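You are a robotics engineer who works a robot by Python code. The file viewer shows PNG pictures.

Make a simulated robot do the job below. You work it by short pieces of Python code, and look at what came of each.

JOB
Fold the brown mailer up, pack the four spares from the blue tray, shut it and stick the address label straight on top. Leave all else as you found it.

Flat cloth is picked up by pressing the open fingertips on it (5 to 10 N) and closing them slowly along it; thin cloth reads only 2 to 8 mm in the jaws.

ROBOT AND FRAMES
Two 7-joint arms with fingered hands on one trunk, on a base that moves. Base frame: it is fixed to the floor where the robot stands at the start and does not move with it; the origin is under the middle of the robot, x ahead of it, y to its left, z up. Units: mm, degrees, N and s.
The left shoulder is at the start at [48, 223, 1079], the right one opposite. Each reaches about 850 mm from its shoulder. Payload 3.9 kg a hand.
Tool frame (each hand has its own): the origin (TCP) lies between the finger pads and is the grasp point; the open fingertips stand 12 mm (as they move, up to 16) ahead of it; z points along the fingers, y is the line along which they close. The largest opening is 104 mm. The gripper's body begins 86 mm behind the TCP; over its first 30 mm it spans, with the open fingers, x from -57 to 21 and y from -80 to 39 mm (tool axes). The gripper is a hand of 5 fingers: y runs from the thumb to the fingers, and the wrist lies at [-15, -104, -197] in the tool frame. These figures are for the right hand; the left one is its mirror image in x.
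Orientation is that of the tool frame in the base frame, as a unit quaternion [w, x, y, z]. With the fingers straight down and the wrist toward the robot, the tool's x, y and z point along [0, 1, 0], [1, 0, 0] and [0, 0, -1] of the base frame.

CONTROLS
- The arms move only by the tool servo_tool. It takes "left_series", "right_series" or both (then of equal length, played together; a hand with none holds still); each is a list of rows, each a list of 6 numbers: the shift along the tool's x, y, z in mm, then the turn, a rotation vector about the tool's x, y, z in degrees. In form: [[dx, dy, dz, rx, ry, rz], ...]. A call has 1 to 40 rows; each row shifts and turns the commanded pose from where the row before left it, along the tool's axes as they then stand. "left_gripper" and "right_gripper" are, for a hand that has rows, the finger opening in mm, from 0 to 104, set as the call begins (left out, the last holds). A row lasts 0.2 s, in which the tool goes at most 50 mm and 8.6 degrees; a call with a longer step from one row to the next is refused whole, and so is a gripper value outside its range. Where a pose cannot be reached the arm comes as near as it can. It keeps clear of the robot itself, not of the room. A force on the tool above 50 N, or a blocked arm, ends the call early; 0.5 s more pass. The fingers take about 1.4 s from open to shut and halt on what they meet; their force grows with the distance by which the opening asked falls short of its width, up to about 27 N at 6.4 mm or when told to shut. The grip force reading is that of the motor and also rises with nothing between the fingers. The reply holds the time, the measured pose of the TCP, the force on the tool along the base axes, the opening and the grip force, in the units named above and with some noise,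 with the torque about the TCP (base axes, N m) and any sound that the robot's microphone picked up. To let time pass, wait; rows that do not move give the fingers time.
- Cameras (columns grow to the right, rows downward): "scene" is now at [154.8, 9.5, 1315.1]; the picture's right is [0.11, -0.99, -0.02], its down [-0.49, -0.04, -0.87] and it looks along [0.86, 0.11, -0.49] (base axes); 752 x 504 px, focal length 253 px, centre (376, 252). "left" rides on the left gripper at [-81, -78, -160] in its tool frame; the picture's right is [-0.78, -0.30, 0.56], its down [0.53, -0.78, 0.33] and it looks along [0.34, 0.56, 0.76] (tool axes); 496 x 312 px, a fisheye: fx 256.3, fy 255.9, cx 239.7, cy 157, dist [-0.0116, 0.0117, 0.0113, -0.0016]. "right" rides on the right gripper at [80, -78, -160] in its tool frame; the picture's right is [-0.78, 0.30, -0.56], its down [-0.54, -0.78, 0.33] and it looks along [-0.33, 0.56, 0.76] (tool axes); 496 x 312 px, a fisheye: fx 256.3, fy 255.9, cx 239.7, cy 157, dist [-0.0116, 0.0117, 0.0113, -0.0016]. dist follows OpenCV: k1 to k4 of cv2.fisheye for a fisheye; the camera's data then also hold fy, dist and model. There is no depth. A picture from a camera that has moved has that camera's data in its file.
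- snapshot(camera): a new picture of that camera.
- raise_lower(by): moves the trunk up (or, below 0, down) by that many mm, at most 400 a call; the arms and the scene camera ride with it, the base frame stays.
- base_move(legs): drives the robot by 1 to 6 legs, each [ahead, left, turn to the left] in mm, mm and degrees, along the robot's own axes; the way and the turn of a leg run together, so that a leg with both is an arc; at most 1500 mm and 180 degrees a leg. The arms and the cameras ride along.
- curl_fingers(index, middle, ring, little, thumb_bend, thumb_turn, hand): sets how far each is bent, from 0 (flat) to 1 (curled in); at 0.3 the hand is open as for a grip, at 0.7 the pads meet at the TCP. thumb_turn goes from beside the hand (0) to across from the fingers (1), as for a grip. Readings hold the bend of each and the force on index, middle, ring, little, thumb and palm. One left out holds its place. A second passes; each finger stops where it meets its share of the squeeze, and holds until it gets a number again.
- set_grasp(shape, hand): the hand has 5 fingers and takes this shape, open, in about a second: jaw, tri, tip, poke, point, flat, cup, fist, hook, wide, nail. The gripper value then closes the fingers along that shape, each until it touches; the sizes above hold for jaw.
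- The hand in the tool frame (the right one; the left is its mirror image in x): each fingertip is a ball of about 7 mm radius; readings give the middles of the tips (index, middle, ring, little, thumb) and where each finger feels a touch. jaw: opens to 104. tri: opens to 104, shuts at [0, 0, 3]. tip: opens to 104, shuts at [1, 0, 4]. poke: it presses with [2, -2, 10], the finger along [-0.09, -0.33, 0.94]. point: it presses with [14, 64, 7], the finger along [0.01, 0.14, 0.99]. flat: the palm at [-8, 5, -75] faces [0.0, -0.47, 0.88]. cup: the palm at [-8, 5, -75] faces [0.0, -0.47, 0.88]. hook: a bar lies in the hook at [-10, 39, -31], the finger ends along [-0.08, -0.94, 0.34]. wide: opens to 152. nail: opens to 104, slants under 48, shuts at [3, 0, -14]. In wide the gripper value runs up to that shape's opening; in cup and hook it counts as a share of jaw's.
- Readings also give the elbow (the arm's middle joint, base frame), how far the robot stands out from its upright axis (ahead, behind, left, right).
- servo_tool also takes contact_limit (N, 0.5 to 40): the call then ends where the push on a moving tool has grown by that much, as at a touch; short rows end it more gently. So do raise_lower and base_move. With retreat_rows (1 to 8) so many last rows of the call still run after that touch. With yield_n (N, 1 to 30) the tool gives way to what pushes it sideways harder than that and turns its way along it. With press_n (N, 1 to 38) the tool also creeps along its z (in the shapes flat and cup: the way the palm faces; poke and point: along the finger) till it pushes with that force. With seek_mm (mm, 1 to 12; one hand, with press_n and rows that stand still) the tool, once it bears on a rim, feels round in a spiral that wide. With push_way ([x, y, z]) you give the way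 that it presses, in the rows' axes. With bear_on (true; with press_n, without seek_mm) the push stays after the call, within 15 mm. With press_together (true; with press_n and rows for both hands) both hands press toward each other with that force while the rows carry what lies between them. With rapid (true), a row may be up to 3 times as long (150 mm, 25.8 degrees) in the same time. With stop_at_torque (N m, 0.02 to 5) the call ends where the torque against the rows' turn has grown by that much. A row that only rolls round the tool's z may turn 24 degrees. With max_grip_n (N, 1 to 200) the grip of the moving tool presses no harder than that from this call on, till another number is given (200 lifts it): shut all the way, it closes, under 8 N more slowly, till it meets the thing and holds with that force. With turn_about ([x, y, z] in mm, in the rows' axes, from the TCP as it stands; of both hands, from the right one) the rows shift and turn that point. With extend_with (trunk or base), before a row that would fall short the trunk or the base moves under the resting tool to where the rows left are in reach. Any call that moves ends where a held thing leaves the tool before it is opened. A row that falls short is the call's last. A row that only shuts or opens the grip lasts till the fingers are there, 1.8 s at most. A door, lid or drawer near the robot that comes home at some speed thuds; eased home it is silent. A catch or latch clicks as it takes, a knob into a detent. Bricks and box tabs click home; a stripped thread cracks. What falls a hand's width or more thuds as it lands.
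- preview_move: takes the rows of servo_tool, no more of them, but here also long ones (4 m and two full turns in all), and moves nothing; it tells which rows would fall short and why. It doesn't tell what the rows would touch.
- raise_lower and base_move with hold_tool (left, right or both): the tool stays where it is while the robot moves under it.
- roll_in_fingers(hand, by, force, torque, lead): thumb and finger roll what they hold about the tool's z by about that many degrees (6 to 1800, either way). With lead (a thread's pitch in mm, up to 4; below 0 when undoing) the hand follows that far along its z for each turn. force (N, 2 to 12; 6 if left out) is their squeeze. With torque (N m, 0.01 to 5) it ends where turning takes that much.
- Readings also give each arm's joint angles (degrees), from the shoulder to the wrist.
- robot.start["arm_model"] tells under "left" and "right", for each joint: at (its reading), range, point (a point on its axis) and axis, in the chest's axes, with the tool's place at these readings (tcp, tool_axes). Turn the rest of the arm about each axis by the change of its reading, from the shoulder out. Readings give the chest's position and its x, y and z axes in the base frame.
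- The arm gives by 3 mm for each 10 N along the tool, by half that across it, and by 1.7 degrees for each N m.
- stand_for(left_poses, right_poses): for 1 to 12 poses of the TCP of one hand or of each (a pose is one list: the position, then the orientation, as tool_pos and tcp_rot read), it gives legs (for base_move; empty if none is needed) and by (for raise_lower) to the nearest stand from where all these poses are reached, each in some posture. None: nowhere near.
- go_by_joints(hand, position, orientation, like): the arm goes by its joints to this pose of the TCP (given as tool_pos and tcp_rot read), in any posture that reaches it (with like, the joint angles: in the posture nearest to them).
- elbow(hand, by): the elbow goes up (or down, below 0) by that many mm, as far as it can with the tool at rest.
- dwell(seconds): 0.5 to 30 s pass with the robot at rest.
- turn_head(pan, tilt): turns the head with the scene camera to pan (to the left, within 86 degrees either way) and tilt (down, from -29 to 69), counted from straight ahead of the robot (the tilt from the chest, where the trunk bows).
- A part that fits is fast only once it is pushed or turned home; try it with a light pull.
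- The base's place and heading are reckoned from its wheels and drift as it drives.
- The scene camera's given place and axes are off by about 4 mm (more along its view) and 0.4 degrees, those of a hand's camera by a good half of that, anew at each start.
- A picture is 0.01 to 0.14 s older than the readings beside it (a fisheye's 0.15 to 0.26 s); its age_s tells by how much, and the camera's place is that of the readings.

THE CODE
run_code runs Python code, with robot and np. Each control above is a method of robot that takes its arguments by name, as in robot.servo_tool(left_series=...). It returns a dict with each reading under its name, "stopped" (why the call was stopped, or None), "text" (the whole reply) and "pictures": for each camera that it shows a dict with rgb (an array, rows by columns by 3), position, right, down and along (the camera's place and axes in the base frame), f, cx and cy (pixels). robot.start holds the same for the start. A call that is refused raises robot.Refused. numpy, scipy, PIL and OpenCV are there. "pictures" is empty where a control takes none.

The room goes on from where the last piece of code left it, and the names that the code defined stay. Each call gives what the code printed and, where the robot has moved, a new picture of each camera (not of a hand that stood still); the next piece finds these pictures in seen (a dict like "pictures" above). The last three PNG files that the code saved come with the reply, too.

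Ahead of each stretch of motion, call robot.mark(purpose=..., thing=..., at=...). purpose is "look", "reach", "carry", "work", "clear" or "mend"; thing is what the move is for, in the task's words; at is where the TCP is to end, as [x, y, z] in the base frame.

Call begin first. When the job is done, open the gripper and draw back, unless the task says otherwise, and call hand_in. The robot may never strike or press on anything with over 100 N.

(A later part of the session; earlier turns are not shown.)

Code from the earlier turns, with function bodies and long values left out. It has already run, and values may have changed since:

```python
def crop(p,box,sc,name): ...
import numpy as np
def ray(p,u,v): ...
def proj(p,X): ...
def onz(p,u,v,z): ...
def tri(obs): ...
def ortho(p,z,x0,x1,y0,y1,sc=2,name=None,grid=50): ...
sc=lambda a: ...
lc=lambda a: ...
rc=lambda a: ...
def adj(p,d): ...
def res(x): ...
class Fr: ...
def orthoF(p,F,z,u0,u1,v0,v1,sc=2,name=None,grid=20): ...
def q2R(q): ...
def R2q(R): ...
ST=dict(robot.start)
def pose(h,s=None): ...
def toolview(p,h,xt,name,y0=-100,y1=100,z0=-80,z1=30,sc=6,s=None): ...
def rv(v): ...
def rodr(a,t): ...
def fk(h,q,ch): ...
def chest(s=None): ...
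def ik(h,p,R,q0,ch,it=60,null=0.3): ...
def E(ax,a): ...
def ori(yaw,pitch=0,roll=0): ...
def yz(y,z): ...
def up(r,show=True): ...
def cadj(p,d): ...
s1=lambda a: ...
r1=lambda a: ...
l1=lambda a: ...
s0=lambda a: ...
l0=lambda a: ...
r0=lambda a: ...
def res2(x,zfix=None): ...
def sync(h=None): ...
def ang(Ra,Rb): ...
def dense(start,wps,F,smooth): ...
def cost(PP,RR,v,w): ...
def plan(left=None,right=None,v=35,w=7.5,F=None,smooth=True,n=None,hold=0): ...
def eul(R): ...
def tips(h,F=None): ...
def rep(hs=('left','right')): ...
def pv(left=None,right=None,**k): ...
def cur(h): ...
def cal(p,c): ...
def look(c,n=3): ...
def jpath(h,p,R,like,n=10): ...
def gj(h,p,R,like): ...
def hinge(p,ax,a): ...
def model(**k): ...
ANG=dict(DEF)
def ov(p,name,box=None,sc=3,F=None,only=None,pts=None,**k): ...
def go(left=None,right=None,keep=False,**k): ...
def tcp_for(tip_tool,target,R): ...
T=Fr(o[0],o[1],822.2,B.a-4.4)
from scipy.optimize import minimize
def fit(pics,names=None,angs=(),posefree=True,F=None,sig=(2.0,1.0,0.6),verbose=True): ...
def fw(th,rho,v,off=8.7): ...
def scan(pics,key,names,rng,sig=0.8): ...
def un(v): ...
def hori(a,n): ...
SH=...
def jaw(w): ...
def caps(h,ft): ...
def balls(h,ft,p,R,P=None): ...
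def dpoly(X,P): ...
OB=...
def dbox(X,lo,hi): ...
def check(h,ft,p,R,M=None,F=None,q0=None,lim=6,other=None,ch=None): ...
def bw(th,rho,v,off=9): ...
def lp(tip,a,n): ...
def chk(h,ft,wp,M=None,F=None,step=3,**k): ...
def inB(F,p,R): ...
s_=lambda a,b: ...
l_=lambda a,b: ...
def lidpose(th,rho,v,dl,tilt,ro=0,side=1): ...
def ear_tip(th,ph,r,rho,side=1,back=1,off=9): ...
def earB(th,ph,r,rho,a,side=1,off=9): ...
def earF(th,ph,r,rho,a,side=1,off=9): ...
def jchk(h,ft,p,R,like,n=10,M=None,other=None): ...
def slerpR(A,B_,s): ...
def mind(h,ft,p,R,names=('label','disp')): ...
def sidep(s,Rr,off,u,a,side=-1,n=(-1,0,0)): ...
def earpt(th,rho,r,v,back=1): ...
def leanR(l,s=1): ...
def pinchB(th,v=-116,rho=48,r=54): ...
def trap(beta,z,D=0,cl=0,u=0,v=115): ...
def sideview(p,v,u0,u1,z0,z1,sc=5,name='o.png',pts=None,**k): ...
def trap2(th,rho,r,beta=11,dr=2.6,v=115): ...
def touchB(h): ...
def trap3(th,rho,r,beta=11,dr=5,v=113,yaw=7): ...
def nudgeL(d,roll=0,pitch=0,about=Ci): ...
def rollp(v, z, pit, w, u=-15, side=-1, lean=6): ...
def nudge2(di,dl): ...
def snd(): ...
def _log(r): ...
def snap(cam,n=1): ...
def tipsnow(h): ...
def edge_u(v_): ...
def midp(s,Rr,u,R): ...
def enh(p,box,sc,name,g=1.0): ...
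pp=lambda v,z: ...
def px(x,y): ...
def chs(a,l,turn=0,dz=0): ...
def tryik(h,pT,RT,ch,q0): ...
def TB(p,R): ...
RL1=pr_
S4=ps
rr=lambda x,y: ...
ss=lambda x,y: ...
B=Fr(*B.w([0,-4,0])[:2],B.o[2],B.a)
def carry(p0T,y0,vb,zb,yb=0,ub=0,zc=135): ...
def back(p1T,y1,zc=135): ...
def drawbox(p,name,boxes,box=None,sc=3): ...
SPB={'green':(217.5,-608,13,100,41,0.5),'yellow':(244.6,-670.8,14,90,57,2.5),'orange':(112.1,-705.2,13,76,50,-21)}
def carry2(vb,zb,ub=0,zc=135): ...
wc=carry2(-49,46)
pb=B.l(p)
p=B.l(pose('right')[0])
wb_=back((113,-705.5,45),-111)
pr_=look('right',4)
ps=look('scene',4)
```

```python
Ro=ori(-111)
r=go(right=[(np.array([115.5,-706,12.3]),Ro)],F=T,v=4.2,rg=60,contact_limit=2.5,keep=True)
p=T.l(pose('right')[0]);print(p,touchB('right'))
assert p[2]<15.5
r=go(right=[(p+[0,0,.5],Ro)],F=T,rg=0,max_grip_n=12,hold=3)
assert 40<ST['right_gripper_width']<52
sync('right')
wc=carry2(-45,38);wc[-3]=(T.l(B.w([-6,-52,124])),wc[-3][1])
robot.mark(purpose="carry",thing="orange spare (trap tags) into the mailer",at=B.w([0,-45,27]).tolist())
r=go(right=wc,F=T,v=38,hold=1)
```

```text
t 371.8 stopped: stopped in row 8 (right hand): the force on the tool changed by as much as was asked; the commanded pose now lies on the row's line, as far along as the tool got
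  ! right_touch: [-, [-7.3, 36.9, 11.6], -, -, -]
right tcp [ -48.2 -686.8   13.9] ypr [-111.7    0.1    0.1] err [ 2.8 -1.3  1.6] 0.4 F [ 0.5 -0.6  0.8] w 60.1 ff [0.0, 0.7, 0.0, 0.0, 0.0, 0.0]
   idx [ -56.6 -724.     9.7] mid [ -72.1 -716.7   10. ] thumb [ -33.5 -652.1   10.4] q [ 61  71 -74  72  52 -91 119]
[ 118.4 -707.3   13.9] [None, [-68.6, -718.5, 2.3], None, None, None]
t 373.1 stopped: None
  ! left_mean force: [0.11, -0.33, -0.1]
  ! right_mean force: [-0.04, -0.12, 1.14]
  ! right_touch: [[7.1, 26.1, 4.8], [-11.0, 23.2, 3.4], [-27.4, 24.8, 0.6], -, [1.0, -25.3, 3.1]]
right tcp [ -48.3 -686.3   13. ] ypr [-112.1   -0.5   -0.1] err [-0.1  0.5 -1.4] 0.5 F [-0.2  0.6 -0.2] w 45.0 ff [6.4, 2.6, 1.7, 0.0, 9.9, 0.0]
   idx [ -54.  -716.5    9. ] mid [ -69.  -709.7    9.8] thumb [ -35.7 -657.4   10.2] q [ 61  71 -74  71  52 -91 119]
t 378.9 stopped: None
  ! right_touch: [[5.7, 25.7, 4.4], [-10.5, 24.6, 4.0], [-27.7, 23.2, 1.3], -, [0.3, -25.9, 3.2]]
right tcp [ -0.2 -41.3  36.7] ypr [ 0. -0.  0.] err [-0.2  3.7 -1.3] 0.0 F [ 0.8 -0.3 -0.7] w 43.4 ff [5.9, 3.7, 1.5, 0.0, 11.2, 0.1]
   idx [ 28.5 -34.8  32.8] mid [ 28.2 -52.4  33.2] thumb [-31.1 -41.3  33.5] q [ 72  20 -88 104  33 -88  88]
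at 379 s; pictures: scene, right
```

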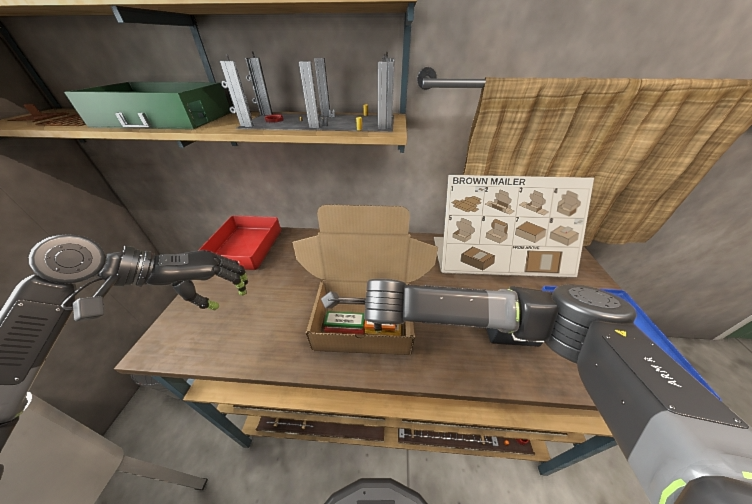

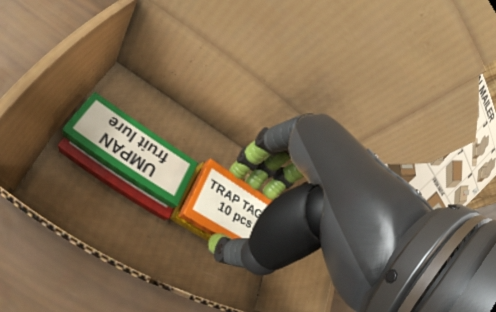

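```python
r=go(right=[(np.array([1,-46,24]),ori(0))],v=3,contact_limit=2.5,keep=True)
p=B.l(pose('right')[0])
assert p[2]<31
robot.mark(purpose="clear",thing="orange spare",at=B.w([0,-46,110]).tolist())
r=go(right=[(cur('right')[0]+[0,0,.5],ori(0))],rg=64,hold=1,keep=True,max_grip_n=200)
print(SH.keys())
for k in SH: print(k,SH[k])
```

```text
t 380.6 stopped: stopped in row 5 (right hand): the force on the tool changed by as much as was asked; the commanded pose now lies on the row's line, as far along as the tool got
  ! right_touch: [[6.1, 25.3, 3.6], [-10.1, 24.2, 4.0], [-28.2, 23.2, 1.1], -, [0.5, -26.0, 2.7]]
right tcp [  1.  -45.   25.9] ypr [ 0. -0.  0.] err [0.  1.  1.9] 0.0 F [-0.3  0.   0.5] w 43.9 ff [6.6, 3.9, 1.4, 0.0, 11.7, 0.0]
   idx [ 30.8 -39.2  22. ] mid [ 30.  -54.5  22.4] thumb [-29.9 -45.   22.7] q [ 71  21 -89 104  32 -86  88]
t 382.1 stopped: None
right tcp [ -1.1 -46.5  27.4] ypr [ 0. -0.  0.] err [-2.1 -1.5  1. ] 0.0 F [-0.6 -0.6 -0.1] w 64.2 ff [0.0, 0.0, 0.0, 0.1, 0.1, 0.0]
   idx [ 38.1 -41.1  23.4] mid [ 37.8 -57.1  23. ] thumb [-40.5 -47.1  23.9] q [ 71  21 -89 104  32 -86  88]
dict_keys(['flat', 'jaw104', 'jaw0', 'tip104', 'hook'])
flat [[11.9, 95.7, -24.7], [-10.1, 106.3, -19.9], [-33.2, 96.8, -23.8], [-55.1, 75.6, -37.4], [39.4, 55.7, -47.1]]
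jaw104 [[6, 59, 3], [-11, 59, 4], [-28, 60, 0], [-43, 57, -19], [0, -60, 2]]
jaw0 [[6, 7, 4], [-11, 7, 4], [-27, 8, 0], [-42, 10, -12], [0, -8, 3]]
tip104 [[0, 58, 3], [-10, -4, -46], [-25, -7, -55], [-36, -8, -61], [0, -59, 2]]
hook [[4.7, -10.4, -36.3], [-10, -4, -46], [-25, -7, -55], [-36, -8, -61], [1, -28, -15]]
at 382 s; pictures: scene, right
```

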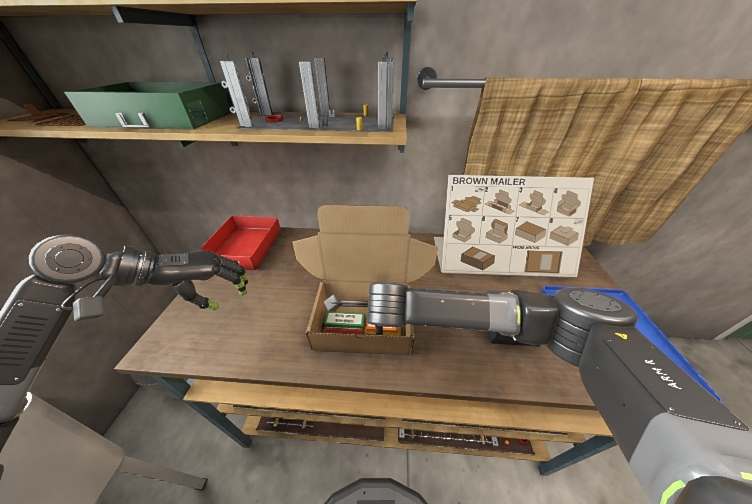

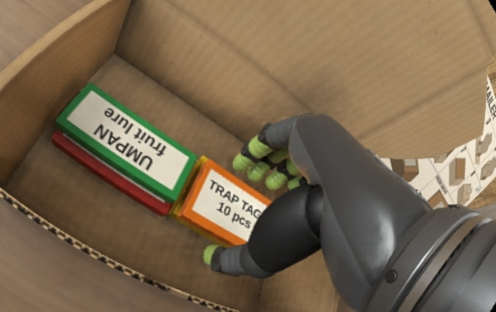

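```python
def lidp(d,s,v,al=None,H=None):
    al=np.radians(ANG['b']+ANG['lid']-90 if al is None else al);b=np.radians(ANG['b']);H=H or (76+78*np.cos(b),-0.9+78*np.sin(b))
    return np.array([H[0]-s*np.sin(al)-d*np.cos(al),v,H[1]+s*np.cos(al)-d*np.sin(al)])
def yzR(y,z):
    y=un(np.array(y,float));z=np.array(z,float);z=un(z-y*(y@z));return np.stack([np.cross(y,z),y,z],1)
def tuckpt(be,rho,off): t=np.radians(be);return rho*np.sin(t)-off*np.cos(t),150+rho*np.cos(t)+off*np.sin(t)
def tuckpose(be,w=50,rho=57,vt=-78,gam=0,yang=None,di=9.5):
    J=np.array(jaw(w));th,ix=J[4],J[0]
    d,s=tuckpt(be,rho,9.5);Pt=lidp(d,s,vt);L=np.hypot(*(ix-th)[:2])
    if yang is None:
        ds=np.sqrt(max(L*L-(d-di)**2,1));Pi=lidp(di,s-ds,vt);e=Pi-Pt;yang=np.degrees(np.arctan2(e[0],-e[2]))-np.degrees(np.arctan2(ix[0]-th[0],ix[1]-th[1]))
    a=np.radians(yang);y=np.array([np.sin(a),0,-np.cos(a)])
    R=E('z',-gam)@yzR(y,[0,1,0])
    return Pt-R@th,R,yang
for be in(0,20,40,60,70):
    p,R,ya=tuckpose(be);print(be,np.round(p),round(ya),'idx',np.round(p+R@jaw(50)[0]))
qs=[20,20,0,90,0,0,0]
for be,ya,g in[(0,None,0),(20,None,0),(40,None,4),(60,None,8),(75,45,12),(90,48,15),(108,48,18)]:
    p,R,ya=tuckpose(be,yang=ya,gam=g);a=dict(ANG);a['tuck']=be
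    qs,_=check('right',jaw(50),p,R,model(**a),q0=qs,lim=4)
```

```text
0 [ 92. -81. 253.] -27 idx [ 83. -77. 222.]
20 [ 82. -81. 251.] -9 idx [ 83. -77. 219.]
40 [ 72. -81. 246.] 8 idx [ 82. -77. 215.]
60 [ 64. -81. 236.] 23 idx [ 82. -77. 209.]
70 [ 61. -81. 230.] 29 idx [ 82. -77. 205.]
   [ 92 -81 253] q [ 75  27 -53  60 -62  92 -40]  ['i3/lid 0', 't2/tuck -0', 'i1/dR 2', 'cam/card -7']
   [ 82 -81 251] q [ 74  35 -57  75 -65  78 -47]  ['i2/lid -0', 't2/tuck -0', 'i1/dR -2']
   [ 72 -81 246] q [ 70  42 -59  91 -75  61 -48]  ['i2/lid -3', 't2/tuck -1', 'i1/dR -3']
   [ 64 -82 236] q [ 68  48 -62 103 -90  47 -45]  ['i2/lid -5', 't2/tuck -2', 'i2/dR -5']
   [ 65 -85 231] q [  62   50  -63  112 -121   35  -36]  ['m2/lid -8', 't2/tuck -2', 'i1/dR -11']
   [ 60 -87 218] q [  54   49  -58  115 -133   38  -31]  ['i3/lid -8', 't2/tuck 0', 'i1/dR -10']
   [ 58 -88 200] q [  46   46  -51  116 -140   42  -30]  ['i3/lid -8', 't3/tuck 1', 'i2/dR -9']
at 382 s; pictures: none, as the robot has not moved
```

```python
def capballs(h,ft):
    N=[];X=[];Rr=[]
    for n,a,b,r in caps(h,ft):
        k=max(2,int(np.linalg.norm(b-a)/max(r*.5,4))+1)
        for t in np.linspace(0,1,k): N.append(n+('T' if n[-1]=='3' and (1-t)*np.linalg.norm(b-a)<6 else ''));X.append(a+(b-a)*t);Rr.append(r)
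    return np.array(N),np.array(X),np.array(Rr)
def Rpar(ya,gam,til):
    a=np.radians(ya);return E('z',-gam)@E('x',-til)@yzR([np.sin(a),0,-np.cos(a)],[0,1,0])
def opt_tuck(be,x0,w,brace=True,xprev=None):
    J=np.array(jaw(w));N,X,r=capballs('right',J);a=dict(ANG);a['tuck']=be;M=model(**a)
    def build(x):
        ya,gam,til,rho,vt=x;R=Rpar(ya,gam,til);d,s=tuckpt(be,rho,9.3);return lidp(d,s,vt)-R@J[4],R
    Hh=lidp(0,0,0);ed=lidp(1,0,0)-Hh;es=lidp(0,1,0)-Hh
    def f(x,show=False):
        p,R=build(x);P=p+X@R.T;c=0;o=[]
        for n in('lid','dR','tuck'):
            d=dpoly(P,M[n])-r-1.2;mg=np.where(np.char.endswith(N,'T'),-.5,2.)
            c+=(np.minimum(d-mg,0)**2).sum();i=(d-mg).argmin();o.append('%s/%s %.1f'%(N[i],n,d[i]))
        ix=p+R@J[0];di,si=(ix-Hh)@ed,(ix-Hh)@es
        if brace: c+=2*(di-8.8)**2+.05*(si-139)**2+max(si-143,0)**2+max(-96-ix[1],0)**2
        c+=.1*(x[3]-58)**2+.05*(x[4]+82)**2+max(-90-x[4],0)**2+.004*(x[1]-25)**2+.004*x[2]**2
        if xprev is not None: c+=.01*((x[:3]-xprev[:3])**2).sum()
        if show: print(be,np.round(x),'tcp',np.round(p),'idx d,s,v',np.round([di,si,ix[1]]),o)
        return c
    x=minimize(f,x0,method='Nelder-Mead',options=dict(maxfev=700,initial_simplex=np.vstack([x0]+[x0+np.eye(5)[i]*6 for i in range(5)]))).x;f(x,True);return x,build(x)
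for w in (50,62):
    x=np.array([-25,15,0,58,-82.]);TP=[];xp=None;print('w',w)
    for be in(0,18,36,54,70,88,106):
        x,pz=opt_tuck(be,x,w,be<=70,xp);xp=x;TP.append(pz)
```

```text
w 50
0 [-26.  -1.   2.  56. -85.] tcp [ 92. -88. 252.] idx d,s,v [  9. 143. -86.] ['i3/lid 1.3', 'i1/dR 2.0', 't3/tuck 1.5']
18 [-11.   2.   8.  56. -85.] tcp [ 83. -91. 252.] idx d,s,v [ 10. 141. -92.] ['i3/lid 1.1', 'i2/dR 1.7', 't3/tuck 1.3']
36 [  5.   9.  10.  56. -84.] tcp [ 73. -93. 247.] idx d,s,v [ 11. 138. -96.] ['i3/lid 1.3', 'i2/dR 1.2', 't3/tuck 1.2']
54 [ 20.  16.  16.  54. -74.] tcp [ 66. -88. 240.] idx d,s,v [ 11. 135. -97.] ['i3/lid 1.3', 'i2/dR 0.9', 't2/tuck 0.7']
70 [ 34.  24.  14.  55. -70.] tcp [ 60. -86. 232.] idx d,s,v [ 11. 131. -97.] ['i3/lid 1.3', 'i2/dR 1.0', 't2/tuck 0.9']
88 [ 34.  24.  10.  58. -82.] tcp [ 50. -96. 216.] idx d,s,v [  19.  115. -106.] ['i3/lid 10.9', 'i2/dR 9.4', 't3/tuck 2.7']
106 [ 34.  24.   7.  58. -82.] tcp [ 49. -95. 197.] idx d,s,v [  19.   96. -104.] ['i3/lid 9.8', 'i2/dR 8.9', 't3T/tuck 1.0']
w 62
0 [-23.  -1.   8.  60. -83.] tcp [ 92. -91. 250.] idx d,s,v [  9. 136. -93.] ['i3/lid 1.2', 'i1/dR 1.9', 't3/tuck 1.4']
18 [ -9.   3.  11.  60. -83.] tcp [ 82. -92. 250.] idx d,s,v [ 10. 134. -96.] ['i3/lid 1.2', 'i3/dR 1.5', 't3/tuck 1.3']
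36 [  6.   8.  10.  61. -83.] tcp [ 72. -92. 245.] idx d,s,v [ 11. 131. -96.] ['i3/lid 1.2', 'i2/dR 1.2', 't3/tuck 1.2']
54 [ 22.  16.  12.  63. -74.] tcp [ 62. -88. 240.] idx d,s,v [ 11. 130. -97.] ['i3/lid 1.2', 'i2/dR 1.1', 't2/tuck 0.9']
70 [ 35.  23.   9.  64. -70.] tcp [ 56. -85. 230.] idx d,s,v [ 10. 125. -97.] ['i3/lid 1.2', 'i2/dR 1.2', 't2/tuck 1.1']
88 [ 35.  24.   7.  58. -82.] tcp [ 54. -96. 211.] idx d,s,v [  11.  105. -107.] ['i3T/lid 1.2', 'i3/dR 2.0', 't3/tuck 2.3']
106 [ 35.  24.   5.  58. -82.] tcp [ 52. -96. 192.] idx d,s,v [  11.   87. -105.] ['i3T/lid 1.3', 'i3/dR 2.0', 't3/tuck 3.2']
at 382 s; pictures: none, as the robot has not moved
```

```python
crop(RL1,(230,0,470,210),4,'a.png');crop(S4,(440,160,620,280),5,'b.png')
for n,o in {'TL':[(S4,464,170),(RL1,363,12)],'BL':[(S4,457,265),(RL1,247.5,84)],'TR':[(S4,607,173),(RL1,453,172)]}.items():
    X,e=tri(o);print(n,T.l(X),B.l(X),np.round(e,1))
for p,R in TP: print('cam',np.round(p+R@[80,-78,-160]),'wrist',np.round(p+R@[-15,-104,-197]))
```

```text
TL [ 531.6 -244.1  256.6] [ 373.5 -231.4  256.6] [3.1 3.1]
BL [ 370.3 -245.4   -2.7] [ 212.2 -229.7   -2.7] [0.6 0.6]
TR [ 491.9 -636.4  270.7] [ 326.5 -622.8  270.7] [0.3 0.3]
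cam [ 199. -242.  312.] wrist [ 122. -272.  378.]
cam [ 164. -242.  343.] wrist [  73. -266.  389.]
cam [ 122. -244.  356.] wrist [  21. -263.  379.]
cam [  68. -230.  373.] wrist [ -37. -240.  369.]
cam [  20. -223.  364.] wrist [ -82. -225.  337.]
cam [  15. -239.  338.] wrist [ -87. -239.  310.]
cam [  10. -242.  315.] wrist [ -91. -240.  285.]
at 382 s; pictures: a.png, b.png
```

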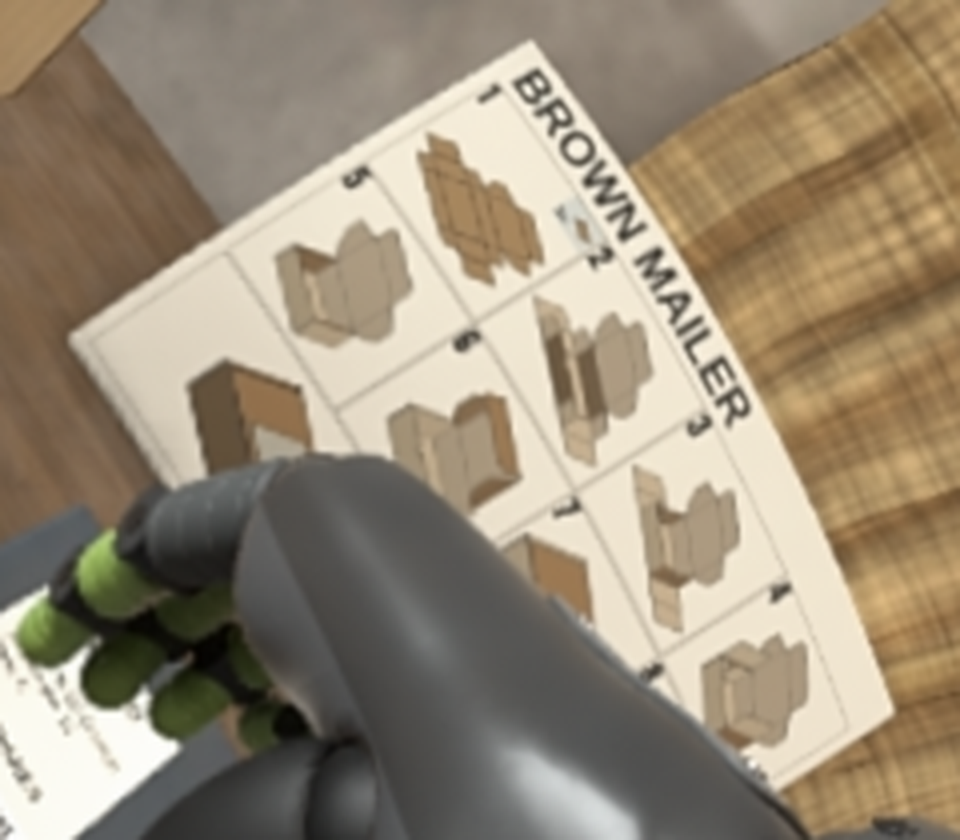

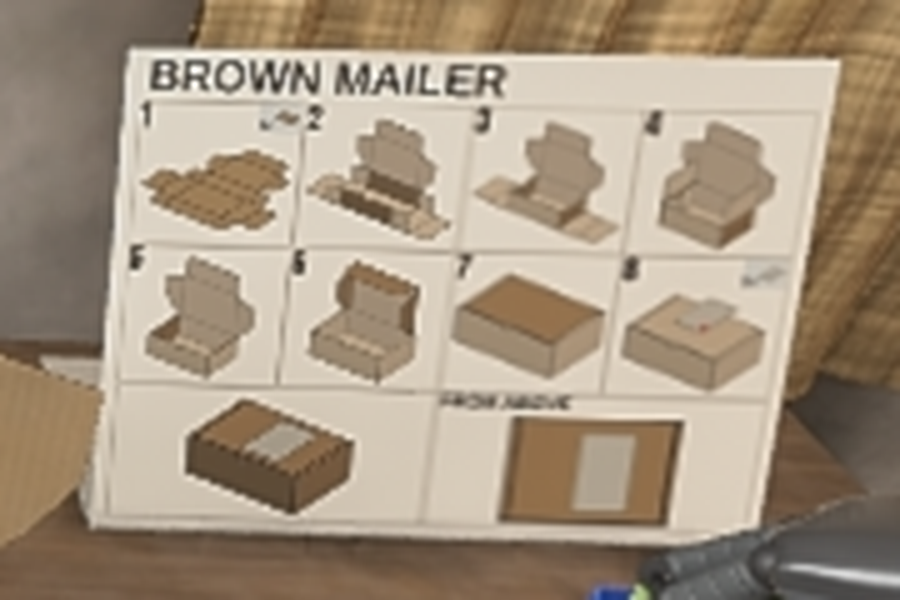

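```python
OB['card']=([365,-700,-2],[520,-240,90]);OB['card2']=([415,-700,90],[530,-240,180]);OB['card3']=([460,-700,180],[540,-240,275])
OB['disp']=([124,-460,-2],[236,-337,72]);OB['label']=([90,-440,66],[126,-358,73])
W_T=56
x=np.array([-25,0,5,58,-84.]);TP=[];xp=None
BE=(0,18,36,54,70,88,106)
for be in BE:
    x,pz=opt_tuck(be,x,W_T,be<=70,xp);xp=x;TP.append(pz)
sync();pR,RR_=cur('right')
R0t=TP[0][1];pre=(TP[0][0]+[-1,-50,2],R0t)
wR=[(pR+[0,3,55],RR_),(np.array([-8,-52,135.]),slerpR(RR_,R0t,.06)),(np.array([5,-130,205.]),slerpR(RR_,R0t,.45)),(np.array([55,-160,245.]),slerpR(RR_,R0t,.85)),pre]
print(ang(RR_,R0t))
chk('right',jaw(W_T),wR+TP,step=2,lim=3)
pv(right=wR+TP,v=35);
```

```text
0 [-25.  -1.   5.  58. -84.] tcp [ 92. -89. 251.] idx d,s,v [  9. 140. -89.] ['i3/lid 1.2', 'i1/dR 2.0', 't3/tuck 1.4']
18 [-10.   3.  10.  58. -84.] tcp [ 82. -92. 251.] idx d,s,v [ 10. 138. -95.] ['i3/lid 1.2', 'i3/dR 1.6', 't3/tuck 1.3']
36 [  5.   8.  10.  58. -83.] tcp [ 72. -92. 246.] idx d,s,v [ 11. 134. -96.] ['i3/lid 1.3', 'i2/dR 1.2', 't3/tuck 1.2']
54 [ 22.  16.  15.  59. -74.] tcp [ 64. -88. 240.] idx d,s,v [ 11. 133. -97.] ['i3/lid 1.3', 'i2/dR 1.0', 't2/tuck 0.3']
70 [ 35.  23.  12.  59. -69.] tcp [ 58. -85. 231.] idx d,s,v [ 11. 128. -97.] ['i3/lid 1.2', 'i2/dR 1.0', 't2/tuck 0.7']
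88 [ 35.  24.   9.  58. -82.] tcp [ 52. -97. 214.] idx d,s,v [  15.  110. -107.] ['i3T/lid 5.0', 'i2/dR 5.3', 't3/tuck 2.6']
106 [ 35.  24.   6.  58. -82.] tcp [ 51. -96. 195.] idx d,s,v [  14.   92. -105.] ['i3/lid 6.5', 'i2/dR 5.0', 't3/tuck 3.4']
132.3335264947825
   [ -2 -44  96] q [ 80  21 -87 107  43 -91  89]  []
   [ -8 -58 147] q [ 89  24 -87 107  60 -91  96]  []
   [ -5 -81 170] q [ 94  29 -87 103  75 -88  99]  []
   [  -1 -108  188] q [ 97  34 -88  98  87 -87 101]  []
   [   5 -129  204] q [ 98  37 -88  93  98 -87 103]  []
   [  13 -141  217] q [ 98  39 -87  87 107 -88 106]  []
   [  26 -152  229] q [ 96  40 -85  80 115 -90 110]  []
   [  43 -159  239] q [ 93  40 -81  73 121 -92 116]  []
   [  64 -158  248] q [ 89  39 -77  66 126 -93 123]  []
   [  91 -140  253] q [ 84  35 -70  59 128 -92 133]  []
   [ 91 -90 251] q [ 84  32 -69  64 123 -85 137]  ['i3/lid -1', 't3/tuck -2', 'i2/dR 1']
   [ 80 -92 250] q [ 84  39 -71  81 114 -74 140]  ['i3/lid 1', 't3/tuck 3', 'i3/dR 2']
   [ 71 -92 245] q [ 83  45 -73  95 101 -62 145]  ['i3/lid 1', 'i2/dR 1']
   [ 64 -87 240] q [ 82  46 -73 106  80 -60 156]  ['i3/lid 1', 'i2/dR 1']
   [ 56 -89 226] q [ 62  44 -56 117  53 -65 161]  ['i3/lid 3', 'i2/dR 3']
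   [ 51 -96 195] q [ 40  36 -36 119  44 -67 151]  []
[31] every row is in reach
right fingertips at the last pose, as now bent (base frame): [[769.0, -47.0, 988.0], [755.0, -44.0, 979.0], [741.0, -45.0, 970.0], [726.0, -54.0, 961.0], [723.0, -27.0, 1050.0]]
at 382 s; pictures: scene
```

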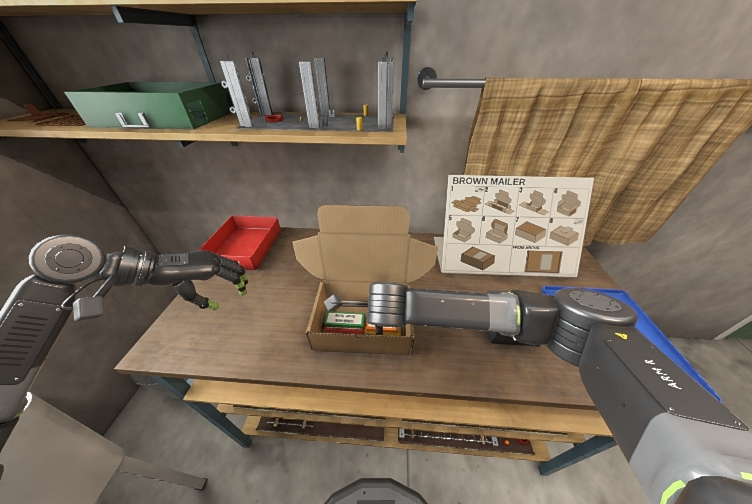

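```python
def dustpose(th,w,side=-1,rho=57,s=76,off=9.3,til=22,gam=0,al=None):
    t=np.radians(th);d=rho*np.sin(t)-off*np.cos(t);v=107+rho*np.cos(t)+off*np.sin(t)
    R=E('z',-gam)@E('x',-til)@yzR([1,0,0],[0,1,0]);Pt=lidp(d,s,-v,al);J=np.array(jaw(w));p=Pt-R@J[4]
    if side>0: Mv=np.diag([1,-1,1.]);p=Mv@p;R=Mv@R@np.diag([-1,1,1.])
    return p,R
qs=[40,36,-36,119,44,-67,151]
DP=[]
for th,w,g,rho in[(-3,80,-12,60),(20,80,-10,60),(45,80,-5,58),(70,80,0,57),(95,80,0,57),(120,80,0,57),(140,80,0,56),(160,40,0,55),(177,4,0,55)]:
    p,R=dustpose(th,w,gam=g,rho=rho);a=dict(ANG);a.update(tuck=55,dR=th);DP.append((p,R))
    qs,_=check('right',jaw(w),p,R,model(**a),q0=qs,lim=4)
def Lball(p,R,w,q0=None,M=None,other=None): 
    J=np.array(jaw(w));return check('left',J,p,R,M or model(**ANG),q0=q0,other=other,lim=8)
OB['stackL']=(T.l(B.w([-27,-4,0])).tolist(),T.l(B.w([23,97,25])).tolist());OB['stackR']=(T.l(B.w([-27,-97,0])).tolist(),T.l(B.w([32,-6,27])).tolist())
for yw,pt,u,v in[(-20,25,50,5),(-35,25,52,5),(-10,30,52,10)]:
    R=ori(yw,pt);p=np.array([u,v,7.5])-R@np.array([11,7,4.])
    a=dict(ANG);a.update(tuck=106,dR=140,lid=8);print(yw,pt);q,Lb=Lball(p,R,0,M=model(**a))
    for pp_,RR2,w in[(TP[-1][0],TP[-1][1],56),(DP[-3][0],DP[-3][1],80),(DP[-1][0],DP[-1][1],4)]:
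        check('right',jaw(w),pp_,RR2,{},q0=qs,other=Lb)
```

```text
[ 147 -158  153] q [ 50  33 -34  66 107 -53  12]  ['t3/dR 1']
   [ 123 -160  154] q [ 44  35 -30  76 102 -51  19]  ['t3/dR 1']
   [ 101 -152  156] q [ 38  39 -30  88  93 -43  31]  ['t3/dR 1']
   [  85 -137  158] q [ 36  41 -32  98  80 -36  47]  ['t3/dR 1']
   [  78 -113  158] q [ 36  39 -34 100  74 -36  53]  ['t3/dR 1']
   [ 81 -89 158] q [ 37  36 -36  99  68 -36  57]  ['t3/dR 1']
   [ 92 -72 157] q [ 39  33 -37  96  67 -37  57]  ['t3/dR 1']
   [ 87 -61 156] q [ 39  31 -37  97  64 -37  60]  ['t3/dR 1']
   [ 85 -55 155] q [ 39  31 -37  98  62 -37  61]  ['i3/lid -1', 'i3/dR -0']
-20 25
   [39 -3  8] q [ 16   8 -29 106   4 -52  12]  ['t3/floor -7', 'wrist/f -2', 'r2/b 4', 't3/table -4', 't2/stackL -11', 't3/stackR -2']
   [ 51 -96 195] q [ 29  17 -16 119  37 -82 133]  []
   [ 92 -72 157] q [ 39  33 -37  96  67 -36  58]  []
   [ 85 -55 155] q [ 39  31 -37  98  62 -37  61]  []
-35 25
   [39  1  8] q [ 20  16 -29 102  30 -48  -7]  ['t3/floor -7', 'wrist/f 6', 'l2/b -2', 'l1/lid 3', 'wrist/s2L 8', 't3/table -4', 't2/stackL -9', 't3/stackR 2']
   [ 51 -96 195] q [ 29  17 -16 119  37 -82 133]  []
   [ 92 -72 157] q [ 39  33 -37  96  67 -36  58]  []
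   [ 85 -55 155] q [ 39  31 -37  98  62 -37  61]  []
-10 30
   [42  1  7] q [  9   1 -26 106 -14 -47  18]  ['t3/floor -8', 'wrist/f -14', 'r2/b 6', 't3/table -5', 't2/stackL -10', 't2/stackR -1']
   [ 51 -96 195] q [ 29  17 -16 119  37 -82 133]  []
   [ 92 -72 157] q [ 39  33 -37  96  67 -36  58]  []
   [ 85 -55 155] q [ 39  31 -37  98  62 -37  61]  []
at 382 s; pictures: none, as the robot has not moved
```

```python
del OB['stackL'],OB['stackR']
def stk(): 
    M=model(**a)
    for n,(u0,u1,v0,v1,z) in {'stL':(-27,24,-4,97,25),'stR':(-27,32,-97,-6,27)}.items(): M[n]=np.array([[u0,v0,z],[u1,v0,z],[u1,v1,z],[u0,v1,z]],float)
    return M
for yw,pt,w,u,v in[(0,-2,72,0,35),(-12,-2,72,0,35),(-20,-2,76,0,35)]:
    R=ori(yw,pt);p=np.array([u,v,13.5])
    a=dict(ANG);a.update(tuck=106,dR=140,lid=10);print(yw,pt);q,Lb=Lball(p,R,w,M=stk())
    for pp_,RR2,w in[(TP[-1][0],TP[-1][1],56),(DP[-3][0],DP[-3][1],80),(DP[-1][0],DP[-1][1],4)]:
        check('right',jaw(w),pp_,RR2,{},q0=qs,other=Lb)
```

```text
0 -2
   [ 0 35 14] q [ 34  16 -43 106  11 -92  43]  ['m3/floor -0', 'm1/b 7', 'm3/table 3']
   [ 51 -96 195] q [ 29  17 -16 119  37 -82 133]  []
   [ 92 -72 157] q [ 39  33 -37  96  67 -36  58]  []
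   [ 85 -55 155] q [ 39  31 -37  98  62 -37  61]  []
-12 -2
   [ 0 35 14] q [ 35  19 -43 106  19 -86  33]  ['m3/floor -0', 'm1/b 6', 'm3/table 3']
   [ 51 -96 195] q [ 29  17 -16 119  37 -82 133]  []
   [ 92 -72 157] q [ 39  33 -37  96  67 -36  58]  []
   [ 85 -55 155] q [ 39  31 -37  98  62 -37  61]  []
-20 -2
   [ 0 35 14] q [ 36  22 -43 106  26 -82  26]  ['m3/floor -1', 'r1/b 5', 'm3/table 3']
   [ 51 -96 195] q [ 29  17 -16 119  37 -82 133]  []
   [ 92 -72 157] q [ 39  33 -37  96  67 -36  58]  []
   [ 85 -55 155] q [ 39  31 -37  98  62 -37  61]  []
at 382 s; pictures: none, as the robot has not moved
```

```python
xt0=np.array([-25,-1,5.]);Rent=Rpar(xt0[0]+9*0-0,xt0[1],xt0[2])
# entry: rolled so that both tips clear the card
for dy in(-9,9):
    Rr_=Rpar(xt0[0]+dy,xt0[1],xt0[2]);J=np.array(jaw(W_T));Hh=lidp(0,0,0);ed=lidp(1,0,0)-Hh
    print(dy,[(round(((TP[0][0]+Rr_@J[i])-Hh)@ed,1)) for i in(0,4)])
Rent=Rpar(-34,-1,5)
pre=(TP[0][0]+[0,-42,1],Rent)
sync();pR,RR_=cur('right')
wR=[(pR+[0,3,55],RR_),(np.array([-8,-52,135.]),slerpR(RR_,Rent,.06)),(np.array([5,-125,205.]),slerpR(RR_,Rent,.45)),(np.array([55,-155,245.]),slerpR(RR_,Rent,.85)),pre]
RA=ori(-12,-2)
wL=[(np.array([-35,170,155.]),ori(-38,8)),(np.array([-6,50,122.]),RA)]
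chk('right',jaw(W_T),wR,step=4,lim=5);chk('left',jaw(72),wL,step=3)
pv(right=wR,left=wL,v=35);
```

```text
-9 [np.float64(14.9), np.float64(-14.7)]
9 [np.float64(3.9), np.float64(-4.1)]
   [ -8 -57 146] q [ 87  23 -84 106  59 -93  94]  []
   [  -2 -101  186] q [ 94  31 -84  96  85 -92 101]  []
   [  10 -133  214] q [ 97  35 -85  84 106 -93 107]  []
   [  36 -152  236] q [ 94  37 -83  69 122 -97 117]  []
   [  77 -143  250] q [ 87  33 -75  56 131 -98 133]  []
   [  92 -131  252] q [ 84  31 -70  52 131 -97 138]  []
   [-36 174 155] q [ 37  51 -22 120  68 -75   1]  []
   [-14  80 133] q [ 54  36 -48 118  44 -88  38]  []
   [ -6  50 122] q [ 62  33 -60 114  43 -90  51]  []
[21, 21] every row is in reach
left fingertips at the last pose, as now bent (base frame): [[694.0, 85.0, 941.0], [695.0, 102.0, 941.0], [696.0, 118.0, 944.0], [701.0, 133.0, 957.0], [635.0, 96.0, 944.0]]
right fingertips at the last pose, as now bent (base frame): [[772.0, -72.0, 1039.0], [758.0, -73.0, 1048.0], [744.0, -78.0, 1058.0], [733.0, -91.0, 1066.0], [810.0, -61.0, 1108.0]]
at 382 s; pictures: scene
```

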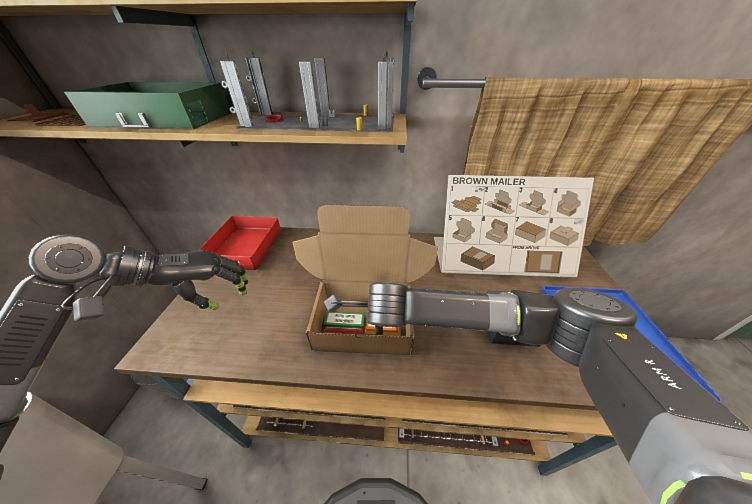

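```python
robot.mark(purpose="reach",thing="tuck flap of the mailer's lid",at=B.w(TP[0][0]).tolist())
r=go(right=wR,left=wL,v=35,rg=W_T,lg=73,hold=1)
ps=look('scene',6);pr_=look('right',6);pl_=look('left',6)
Fx,a=fit([ps,pr_,pl_],names=['f','b','lid','tuck','dL','dR'],angs=['lid','b','dR','tuck'],sig=(1.5,1,.6),posefree=False)
ov(ps,'a.png',(270,170,510,380),4.5,only=['f','b','lid','tuck','dL','dR'],**a)
ov(pr_,'b.png',None,2.2,only=['f','b','lid','tuck','dL','dR'],**a)
ov(pl_,'c.png',None,2.2,only=['f','b','lid','tuck','dL','dR'],**a)
```

```text
t 387.8 stopped: None
left tcp [ -5.4  48.5 123.5] ypr [-12.  -2.   0.] err [ 0.6 -1.5  1.5] 0.0 F [-0.1 -0.9  0. ] w 74.4 ff [0.0, 0.0, 0.1, 0.0, 0.0, 0.1]
   idx [ 34.8  33.7 117.6] mid [ 40.3  50.7 118. ] thumb [-49.5  57.8 122.9] q [  48   22  -41  115   31 -101   37]
right tcp [  93.1 -128.6  251. ] ypr [-92.3 -83.8 -34.1] err [ 1.1  2.9 -1.3] 0.4 F [ 0.3  0.3 -0.5] w 55.1 ff [0.0, 0.1, 0.0, 0.0, 0.1, 0.0]
   idx [  78.3 -128.5  218.3] mid [  64.5 -127.5  227.8] thumb [ 112.6 -122.6  279.7] q [  81   29  -62   53  125 -100  141]
fit: T [154.  -19.7   0. ] angle 1.05 {'lid': np.float64(1.3), 'b': np.float64(84.2), 'dR': np.float64(0.5), 'tuck': np.float64(-0.7)}
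at 388 s; pictures: scene, right, left, a.png, b.png, c.png
```

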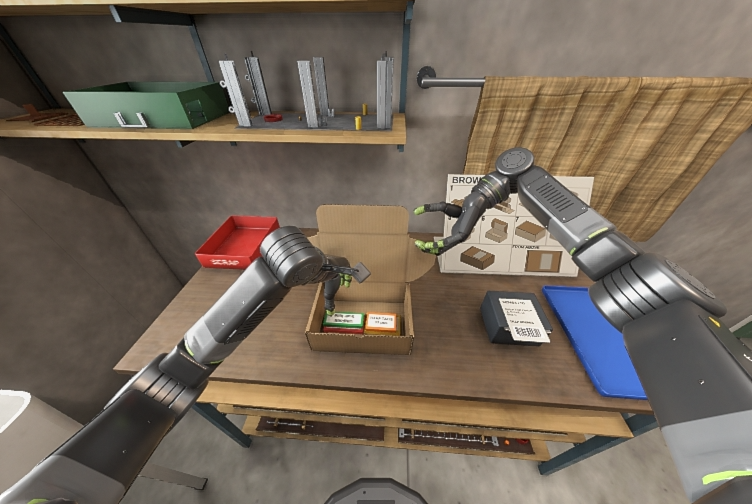

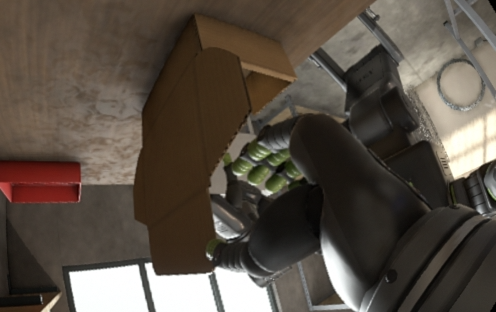

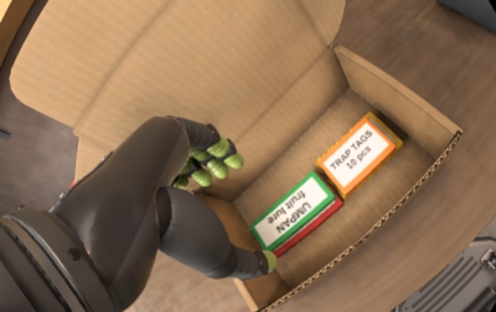

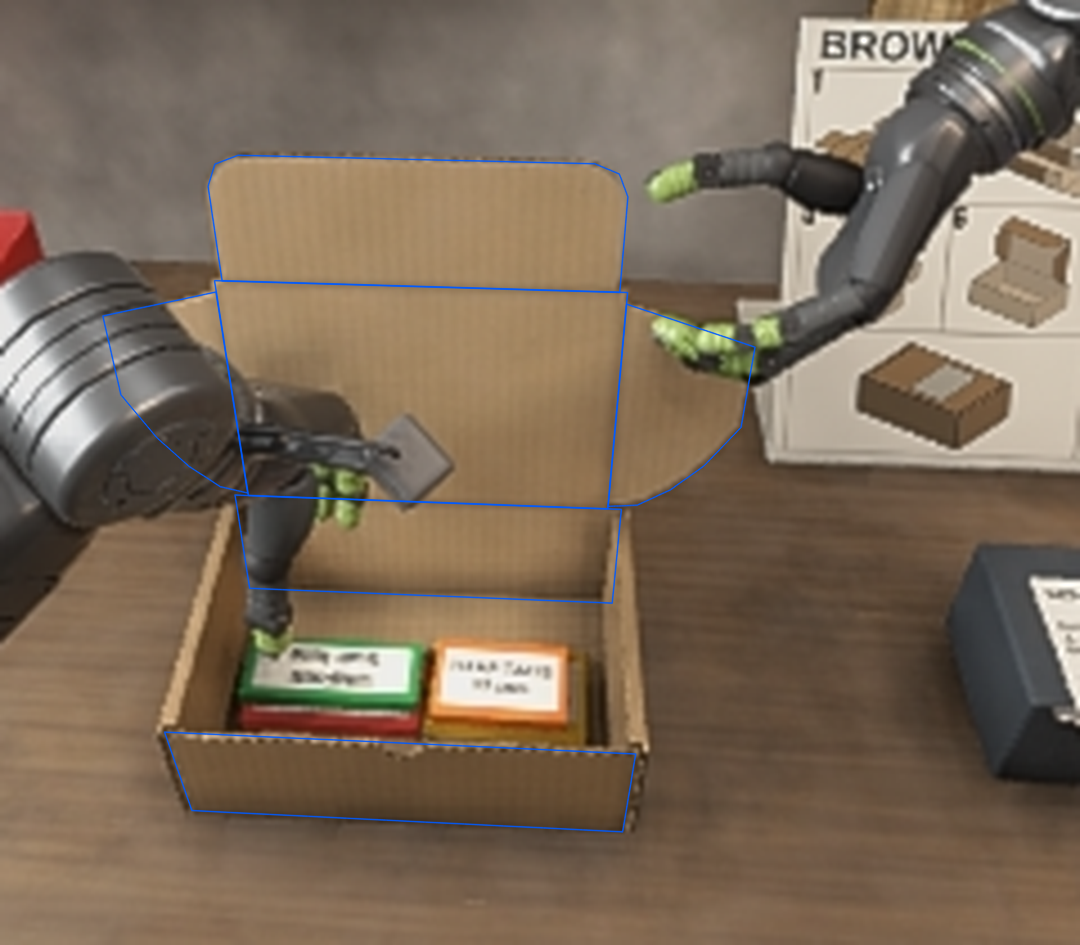

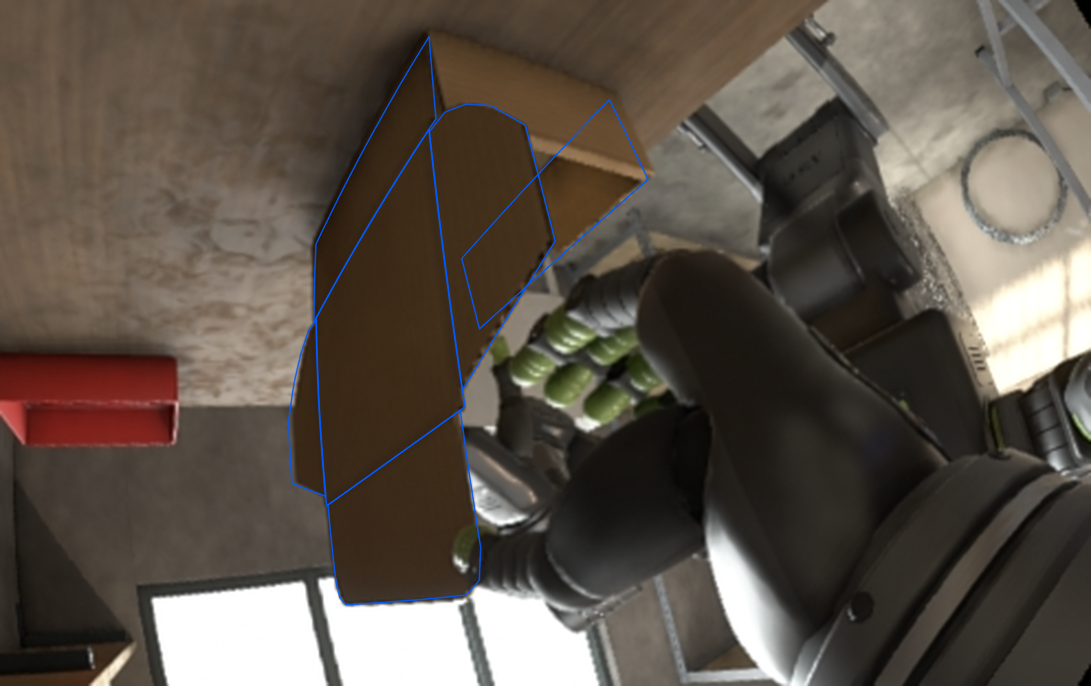

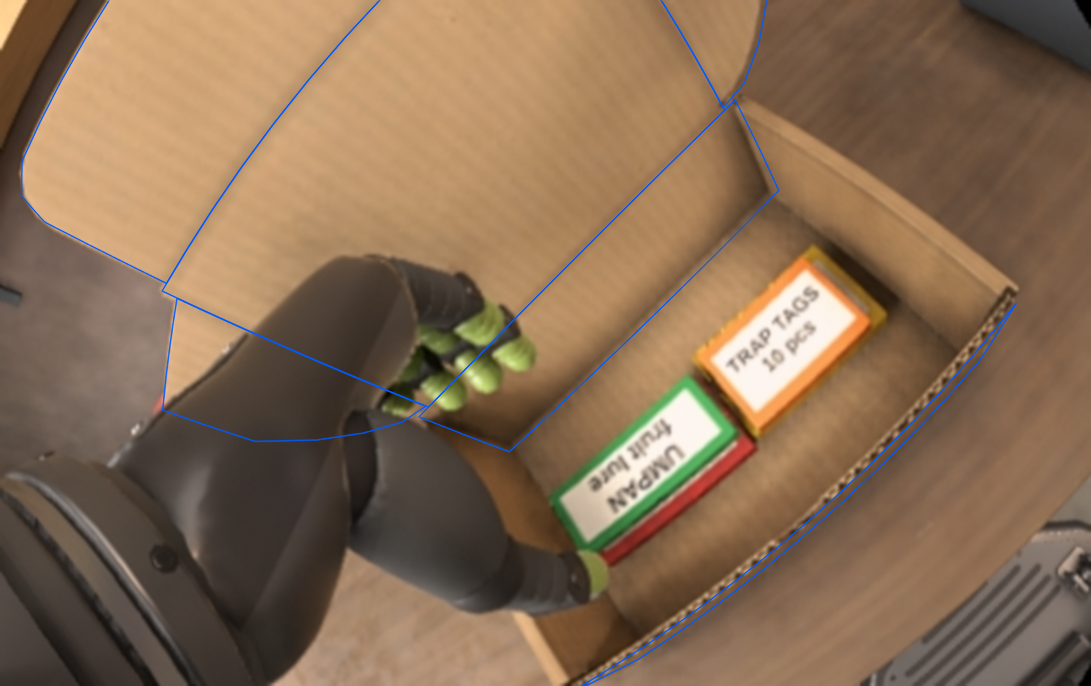

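```python
Fx,a=fit([ps,pr_,pl_],names=['f','b','lid','tuck','dL','dR'],angs=['lid','b'],sig=(1,.6),F=Fr(*B.w([2.5,0,0])[:2],B.o[2],B.a))
print(B.l(Fx.o),a['b'],a['lid'])
oldtop=B.w(lidp(0,150,-100));Bo=B
B=Fx;ANG.update(b=a['b'],lid=a['lid'],dR=0)
print(B.l(oldtop),lidp(0,150,-100))
x=np.array([-25,0,5,58,-84.]);TP=[];xp=None
for be in BE:
    x,pz=opt_tuck(be,x,W_T,be<=70,xp);xp=x;TP.append(pz)
```

```text
fit: T [157.5 -19.7   0. ] angle 1.38 {'lid': np.float64(-1.6), 'b': np.float64(86.9)}
[ 3.6 -0.1  0. ] 86.944674402866 -1.5501271912676284
[  88.8 -100.4  226.5] [  92.2 -100.   226.5]
0 [-25.  -1.   9.  58. -84.] tcp [ 91. -91. 252.] idx d,s,v [  9. 140. -93.] ['i3/lid 1.3', 'i1/dR 1.9', 't3/tuck 1.4']
18 [-10.   3.  10.  58. -84.] tcp [ 81. -92. 251.] idx d,s,v [ 10. 138. -96.] ['i3/lid 1.3', 'i2/dR 1.6', 't3/tuck 1.3']
36 [  5.   9.  10.  58. -84.] tcp [ 72. -93. 246.] idx d,s,v [ 11. 134. -96.] ['i3/lid 1.4', 'i2/dR 1.0', 't3/tuck 1.1']
54 [ 18.  14.   9.  58. -82.] tcp [ 63. -92. 238.] idx d,s,v [ 11. 129. -97.] ['i3/lid 1.6', 'i2/dR 0.5', 't2/tuck 0.3']
70 [ 34.  24.  12.  58. -69.] tcp [ 58. -85. 231.] idx d,s,v [ 11. 127. -97.] ['i3/lid 1.4', 'i2/dR 0.8', 't2/tuck 0.5']
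88 [ 34.  24.   9.  58. -82.] tcp [ 51. -97. 213.] idx d,s,v [  15.  110. -107.] ['i3T/lid 5.9', 'i2/dR 5.5', 't3/tuck 2.6']
106 [ 34.  24.   6.  58. -82.] tcp [ 50. -96. 195.] idx d,s,v [  15.   91. -105.] ['i3/lid 7.3', 'i2/dR 5.1', 't3/tuck 3.4']
at 388 s; pictures: none, as the robot has not moved
```

```python
Rent=Rpar(-33,-1,8)
robot.mark(purpose="work",thing="mailer (hold it down) and its tuck flap",at=B.w([-2,35,13]).tolist())
r=go(left=[(np.array([-3,38,75.]),RA),(np.array([-2,35,18.]),RA)],right=[(TP[0][0]+[0,-22,0],Rent),(TP[0][0]+[0,2,0],Rent)],v=20,hold=1)
print(touchB('left'),touchB('right'))
r=go(left=[(np.array([-2,35,15.]),RA)],hold=7,press_n=20,bear_on=True,keep=True)
print(touchB('left'))
pr_=look('right',3);ov(pr_,'b.png',None,2.2,only=['lid','tuck','dR'])
```

```text
t 389.6 stopped: None
left tcp [-5.3 36.8 17.4] ypr [-12.3  -2.    0.2] err [-3.3  1.8 -0.6] 0.3 F [-0.7 -0.1 -0.5] w 74.4 ff [0.0, 0.0, 0.0, 0.0, 0.0, 0.1]
   idx [34.8 21.7 11.5] mid [40.4 38.7 12. ] thumb [-49.   45.7  16.2] q [ 38  22 -46 108  22 -86  36]
right tcp [ 89.7 -90.1 252.6] ypr [-94.4 -80.7 -32.3] err [-1.6 -0.6  0.9] 0.6 F [-0.2  0.2 -0.1] w 55.1 ff [0.0, 0.0, 0.1, 0.0, 0.0, 0.0]
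   idx [ 75.9 -91.4 219.5] mid [ 61.8 -89.9 228.6] thumb [108.4 -82.9 281.5] q [ 83  26 -62  54 122 -97 144]
None None
t 391.8 stopped: None
  ! left_mean force: [-2.72, 1.36, 17.49]
  ! left_touch: [-, [9.4, 42.1, 10.7], -, -, [-4.4, -49.2, 11.4]]
  ! right_mean force: [0.03, -0.12, -0.06]
left tcp [-2.5 36.3 12.7] ypr [-12.1   0.2   0.2] err [-0.5  1.3 -2.3] 2.2 F [-3.6  1.2 18.7] w 69.6 ff [0.1, 18.6, 0.0, 0.0, 0.5, 0.1]
   idx [40.6 20.7  9.4] mid [40.1 38.5 10. ] thumb [-47.   45.4  10.5] q [ 36  23 -47 108  20 -83  37]
[None, [40.6, 36.7, 2.1], None, None, [-51.5, 42.4, 1.2]]
at 392 s; pictures: scene, right, left, b.png
```

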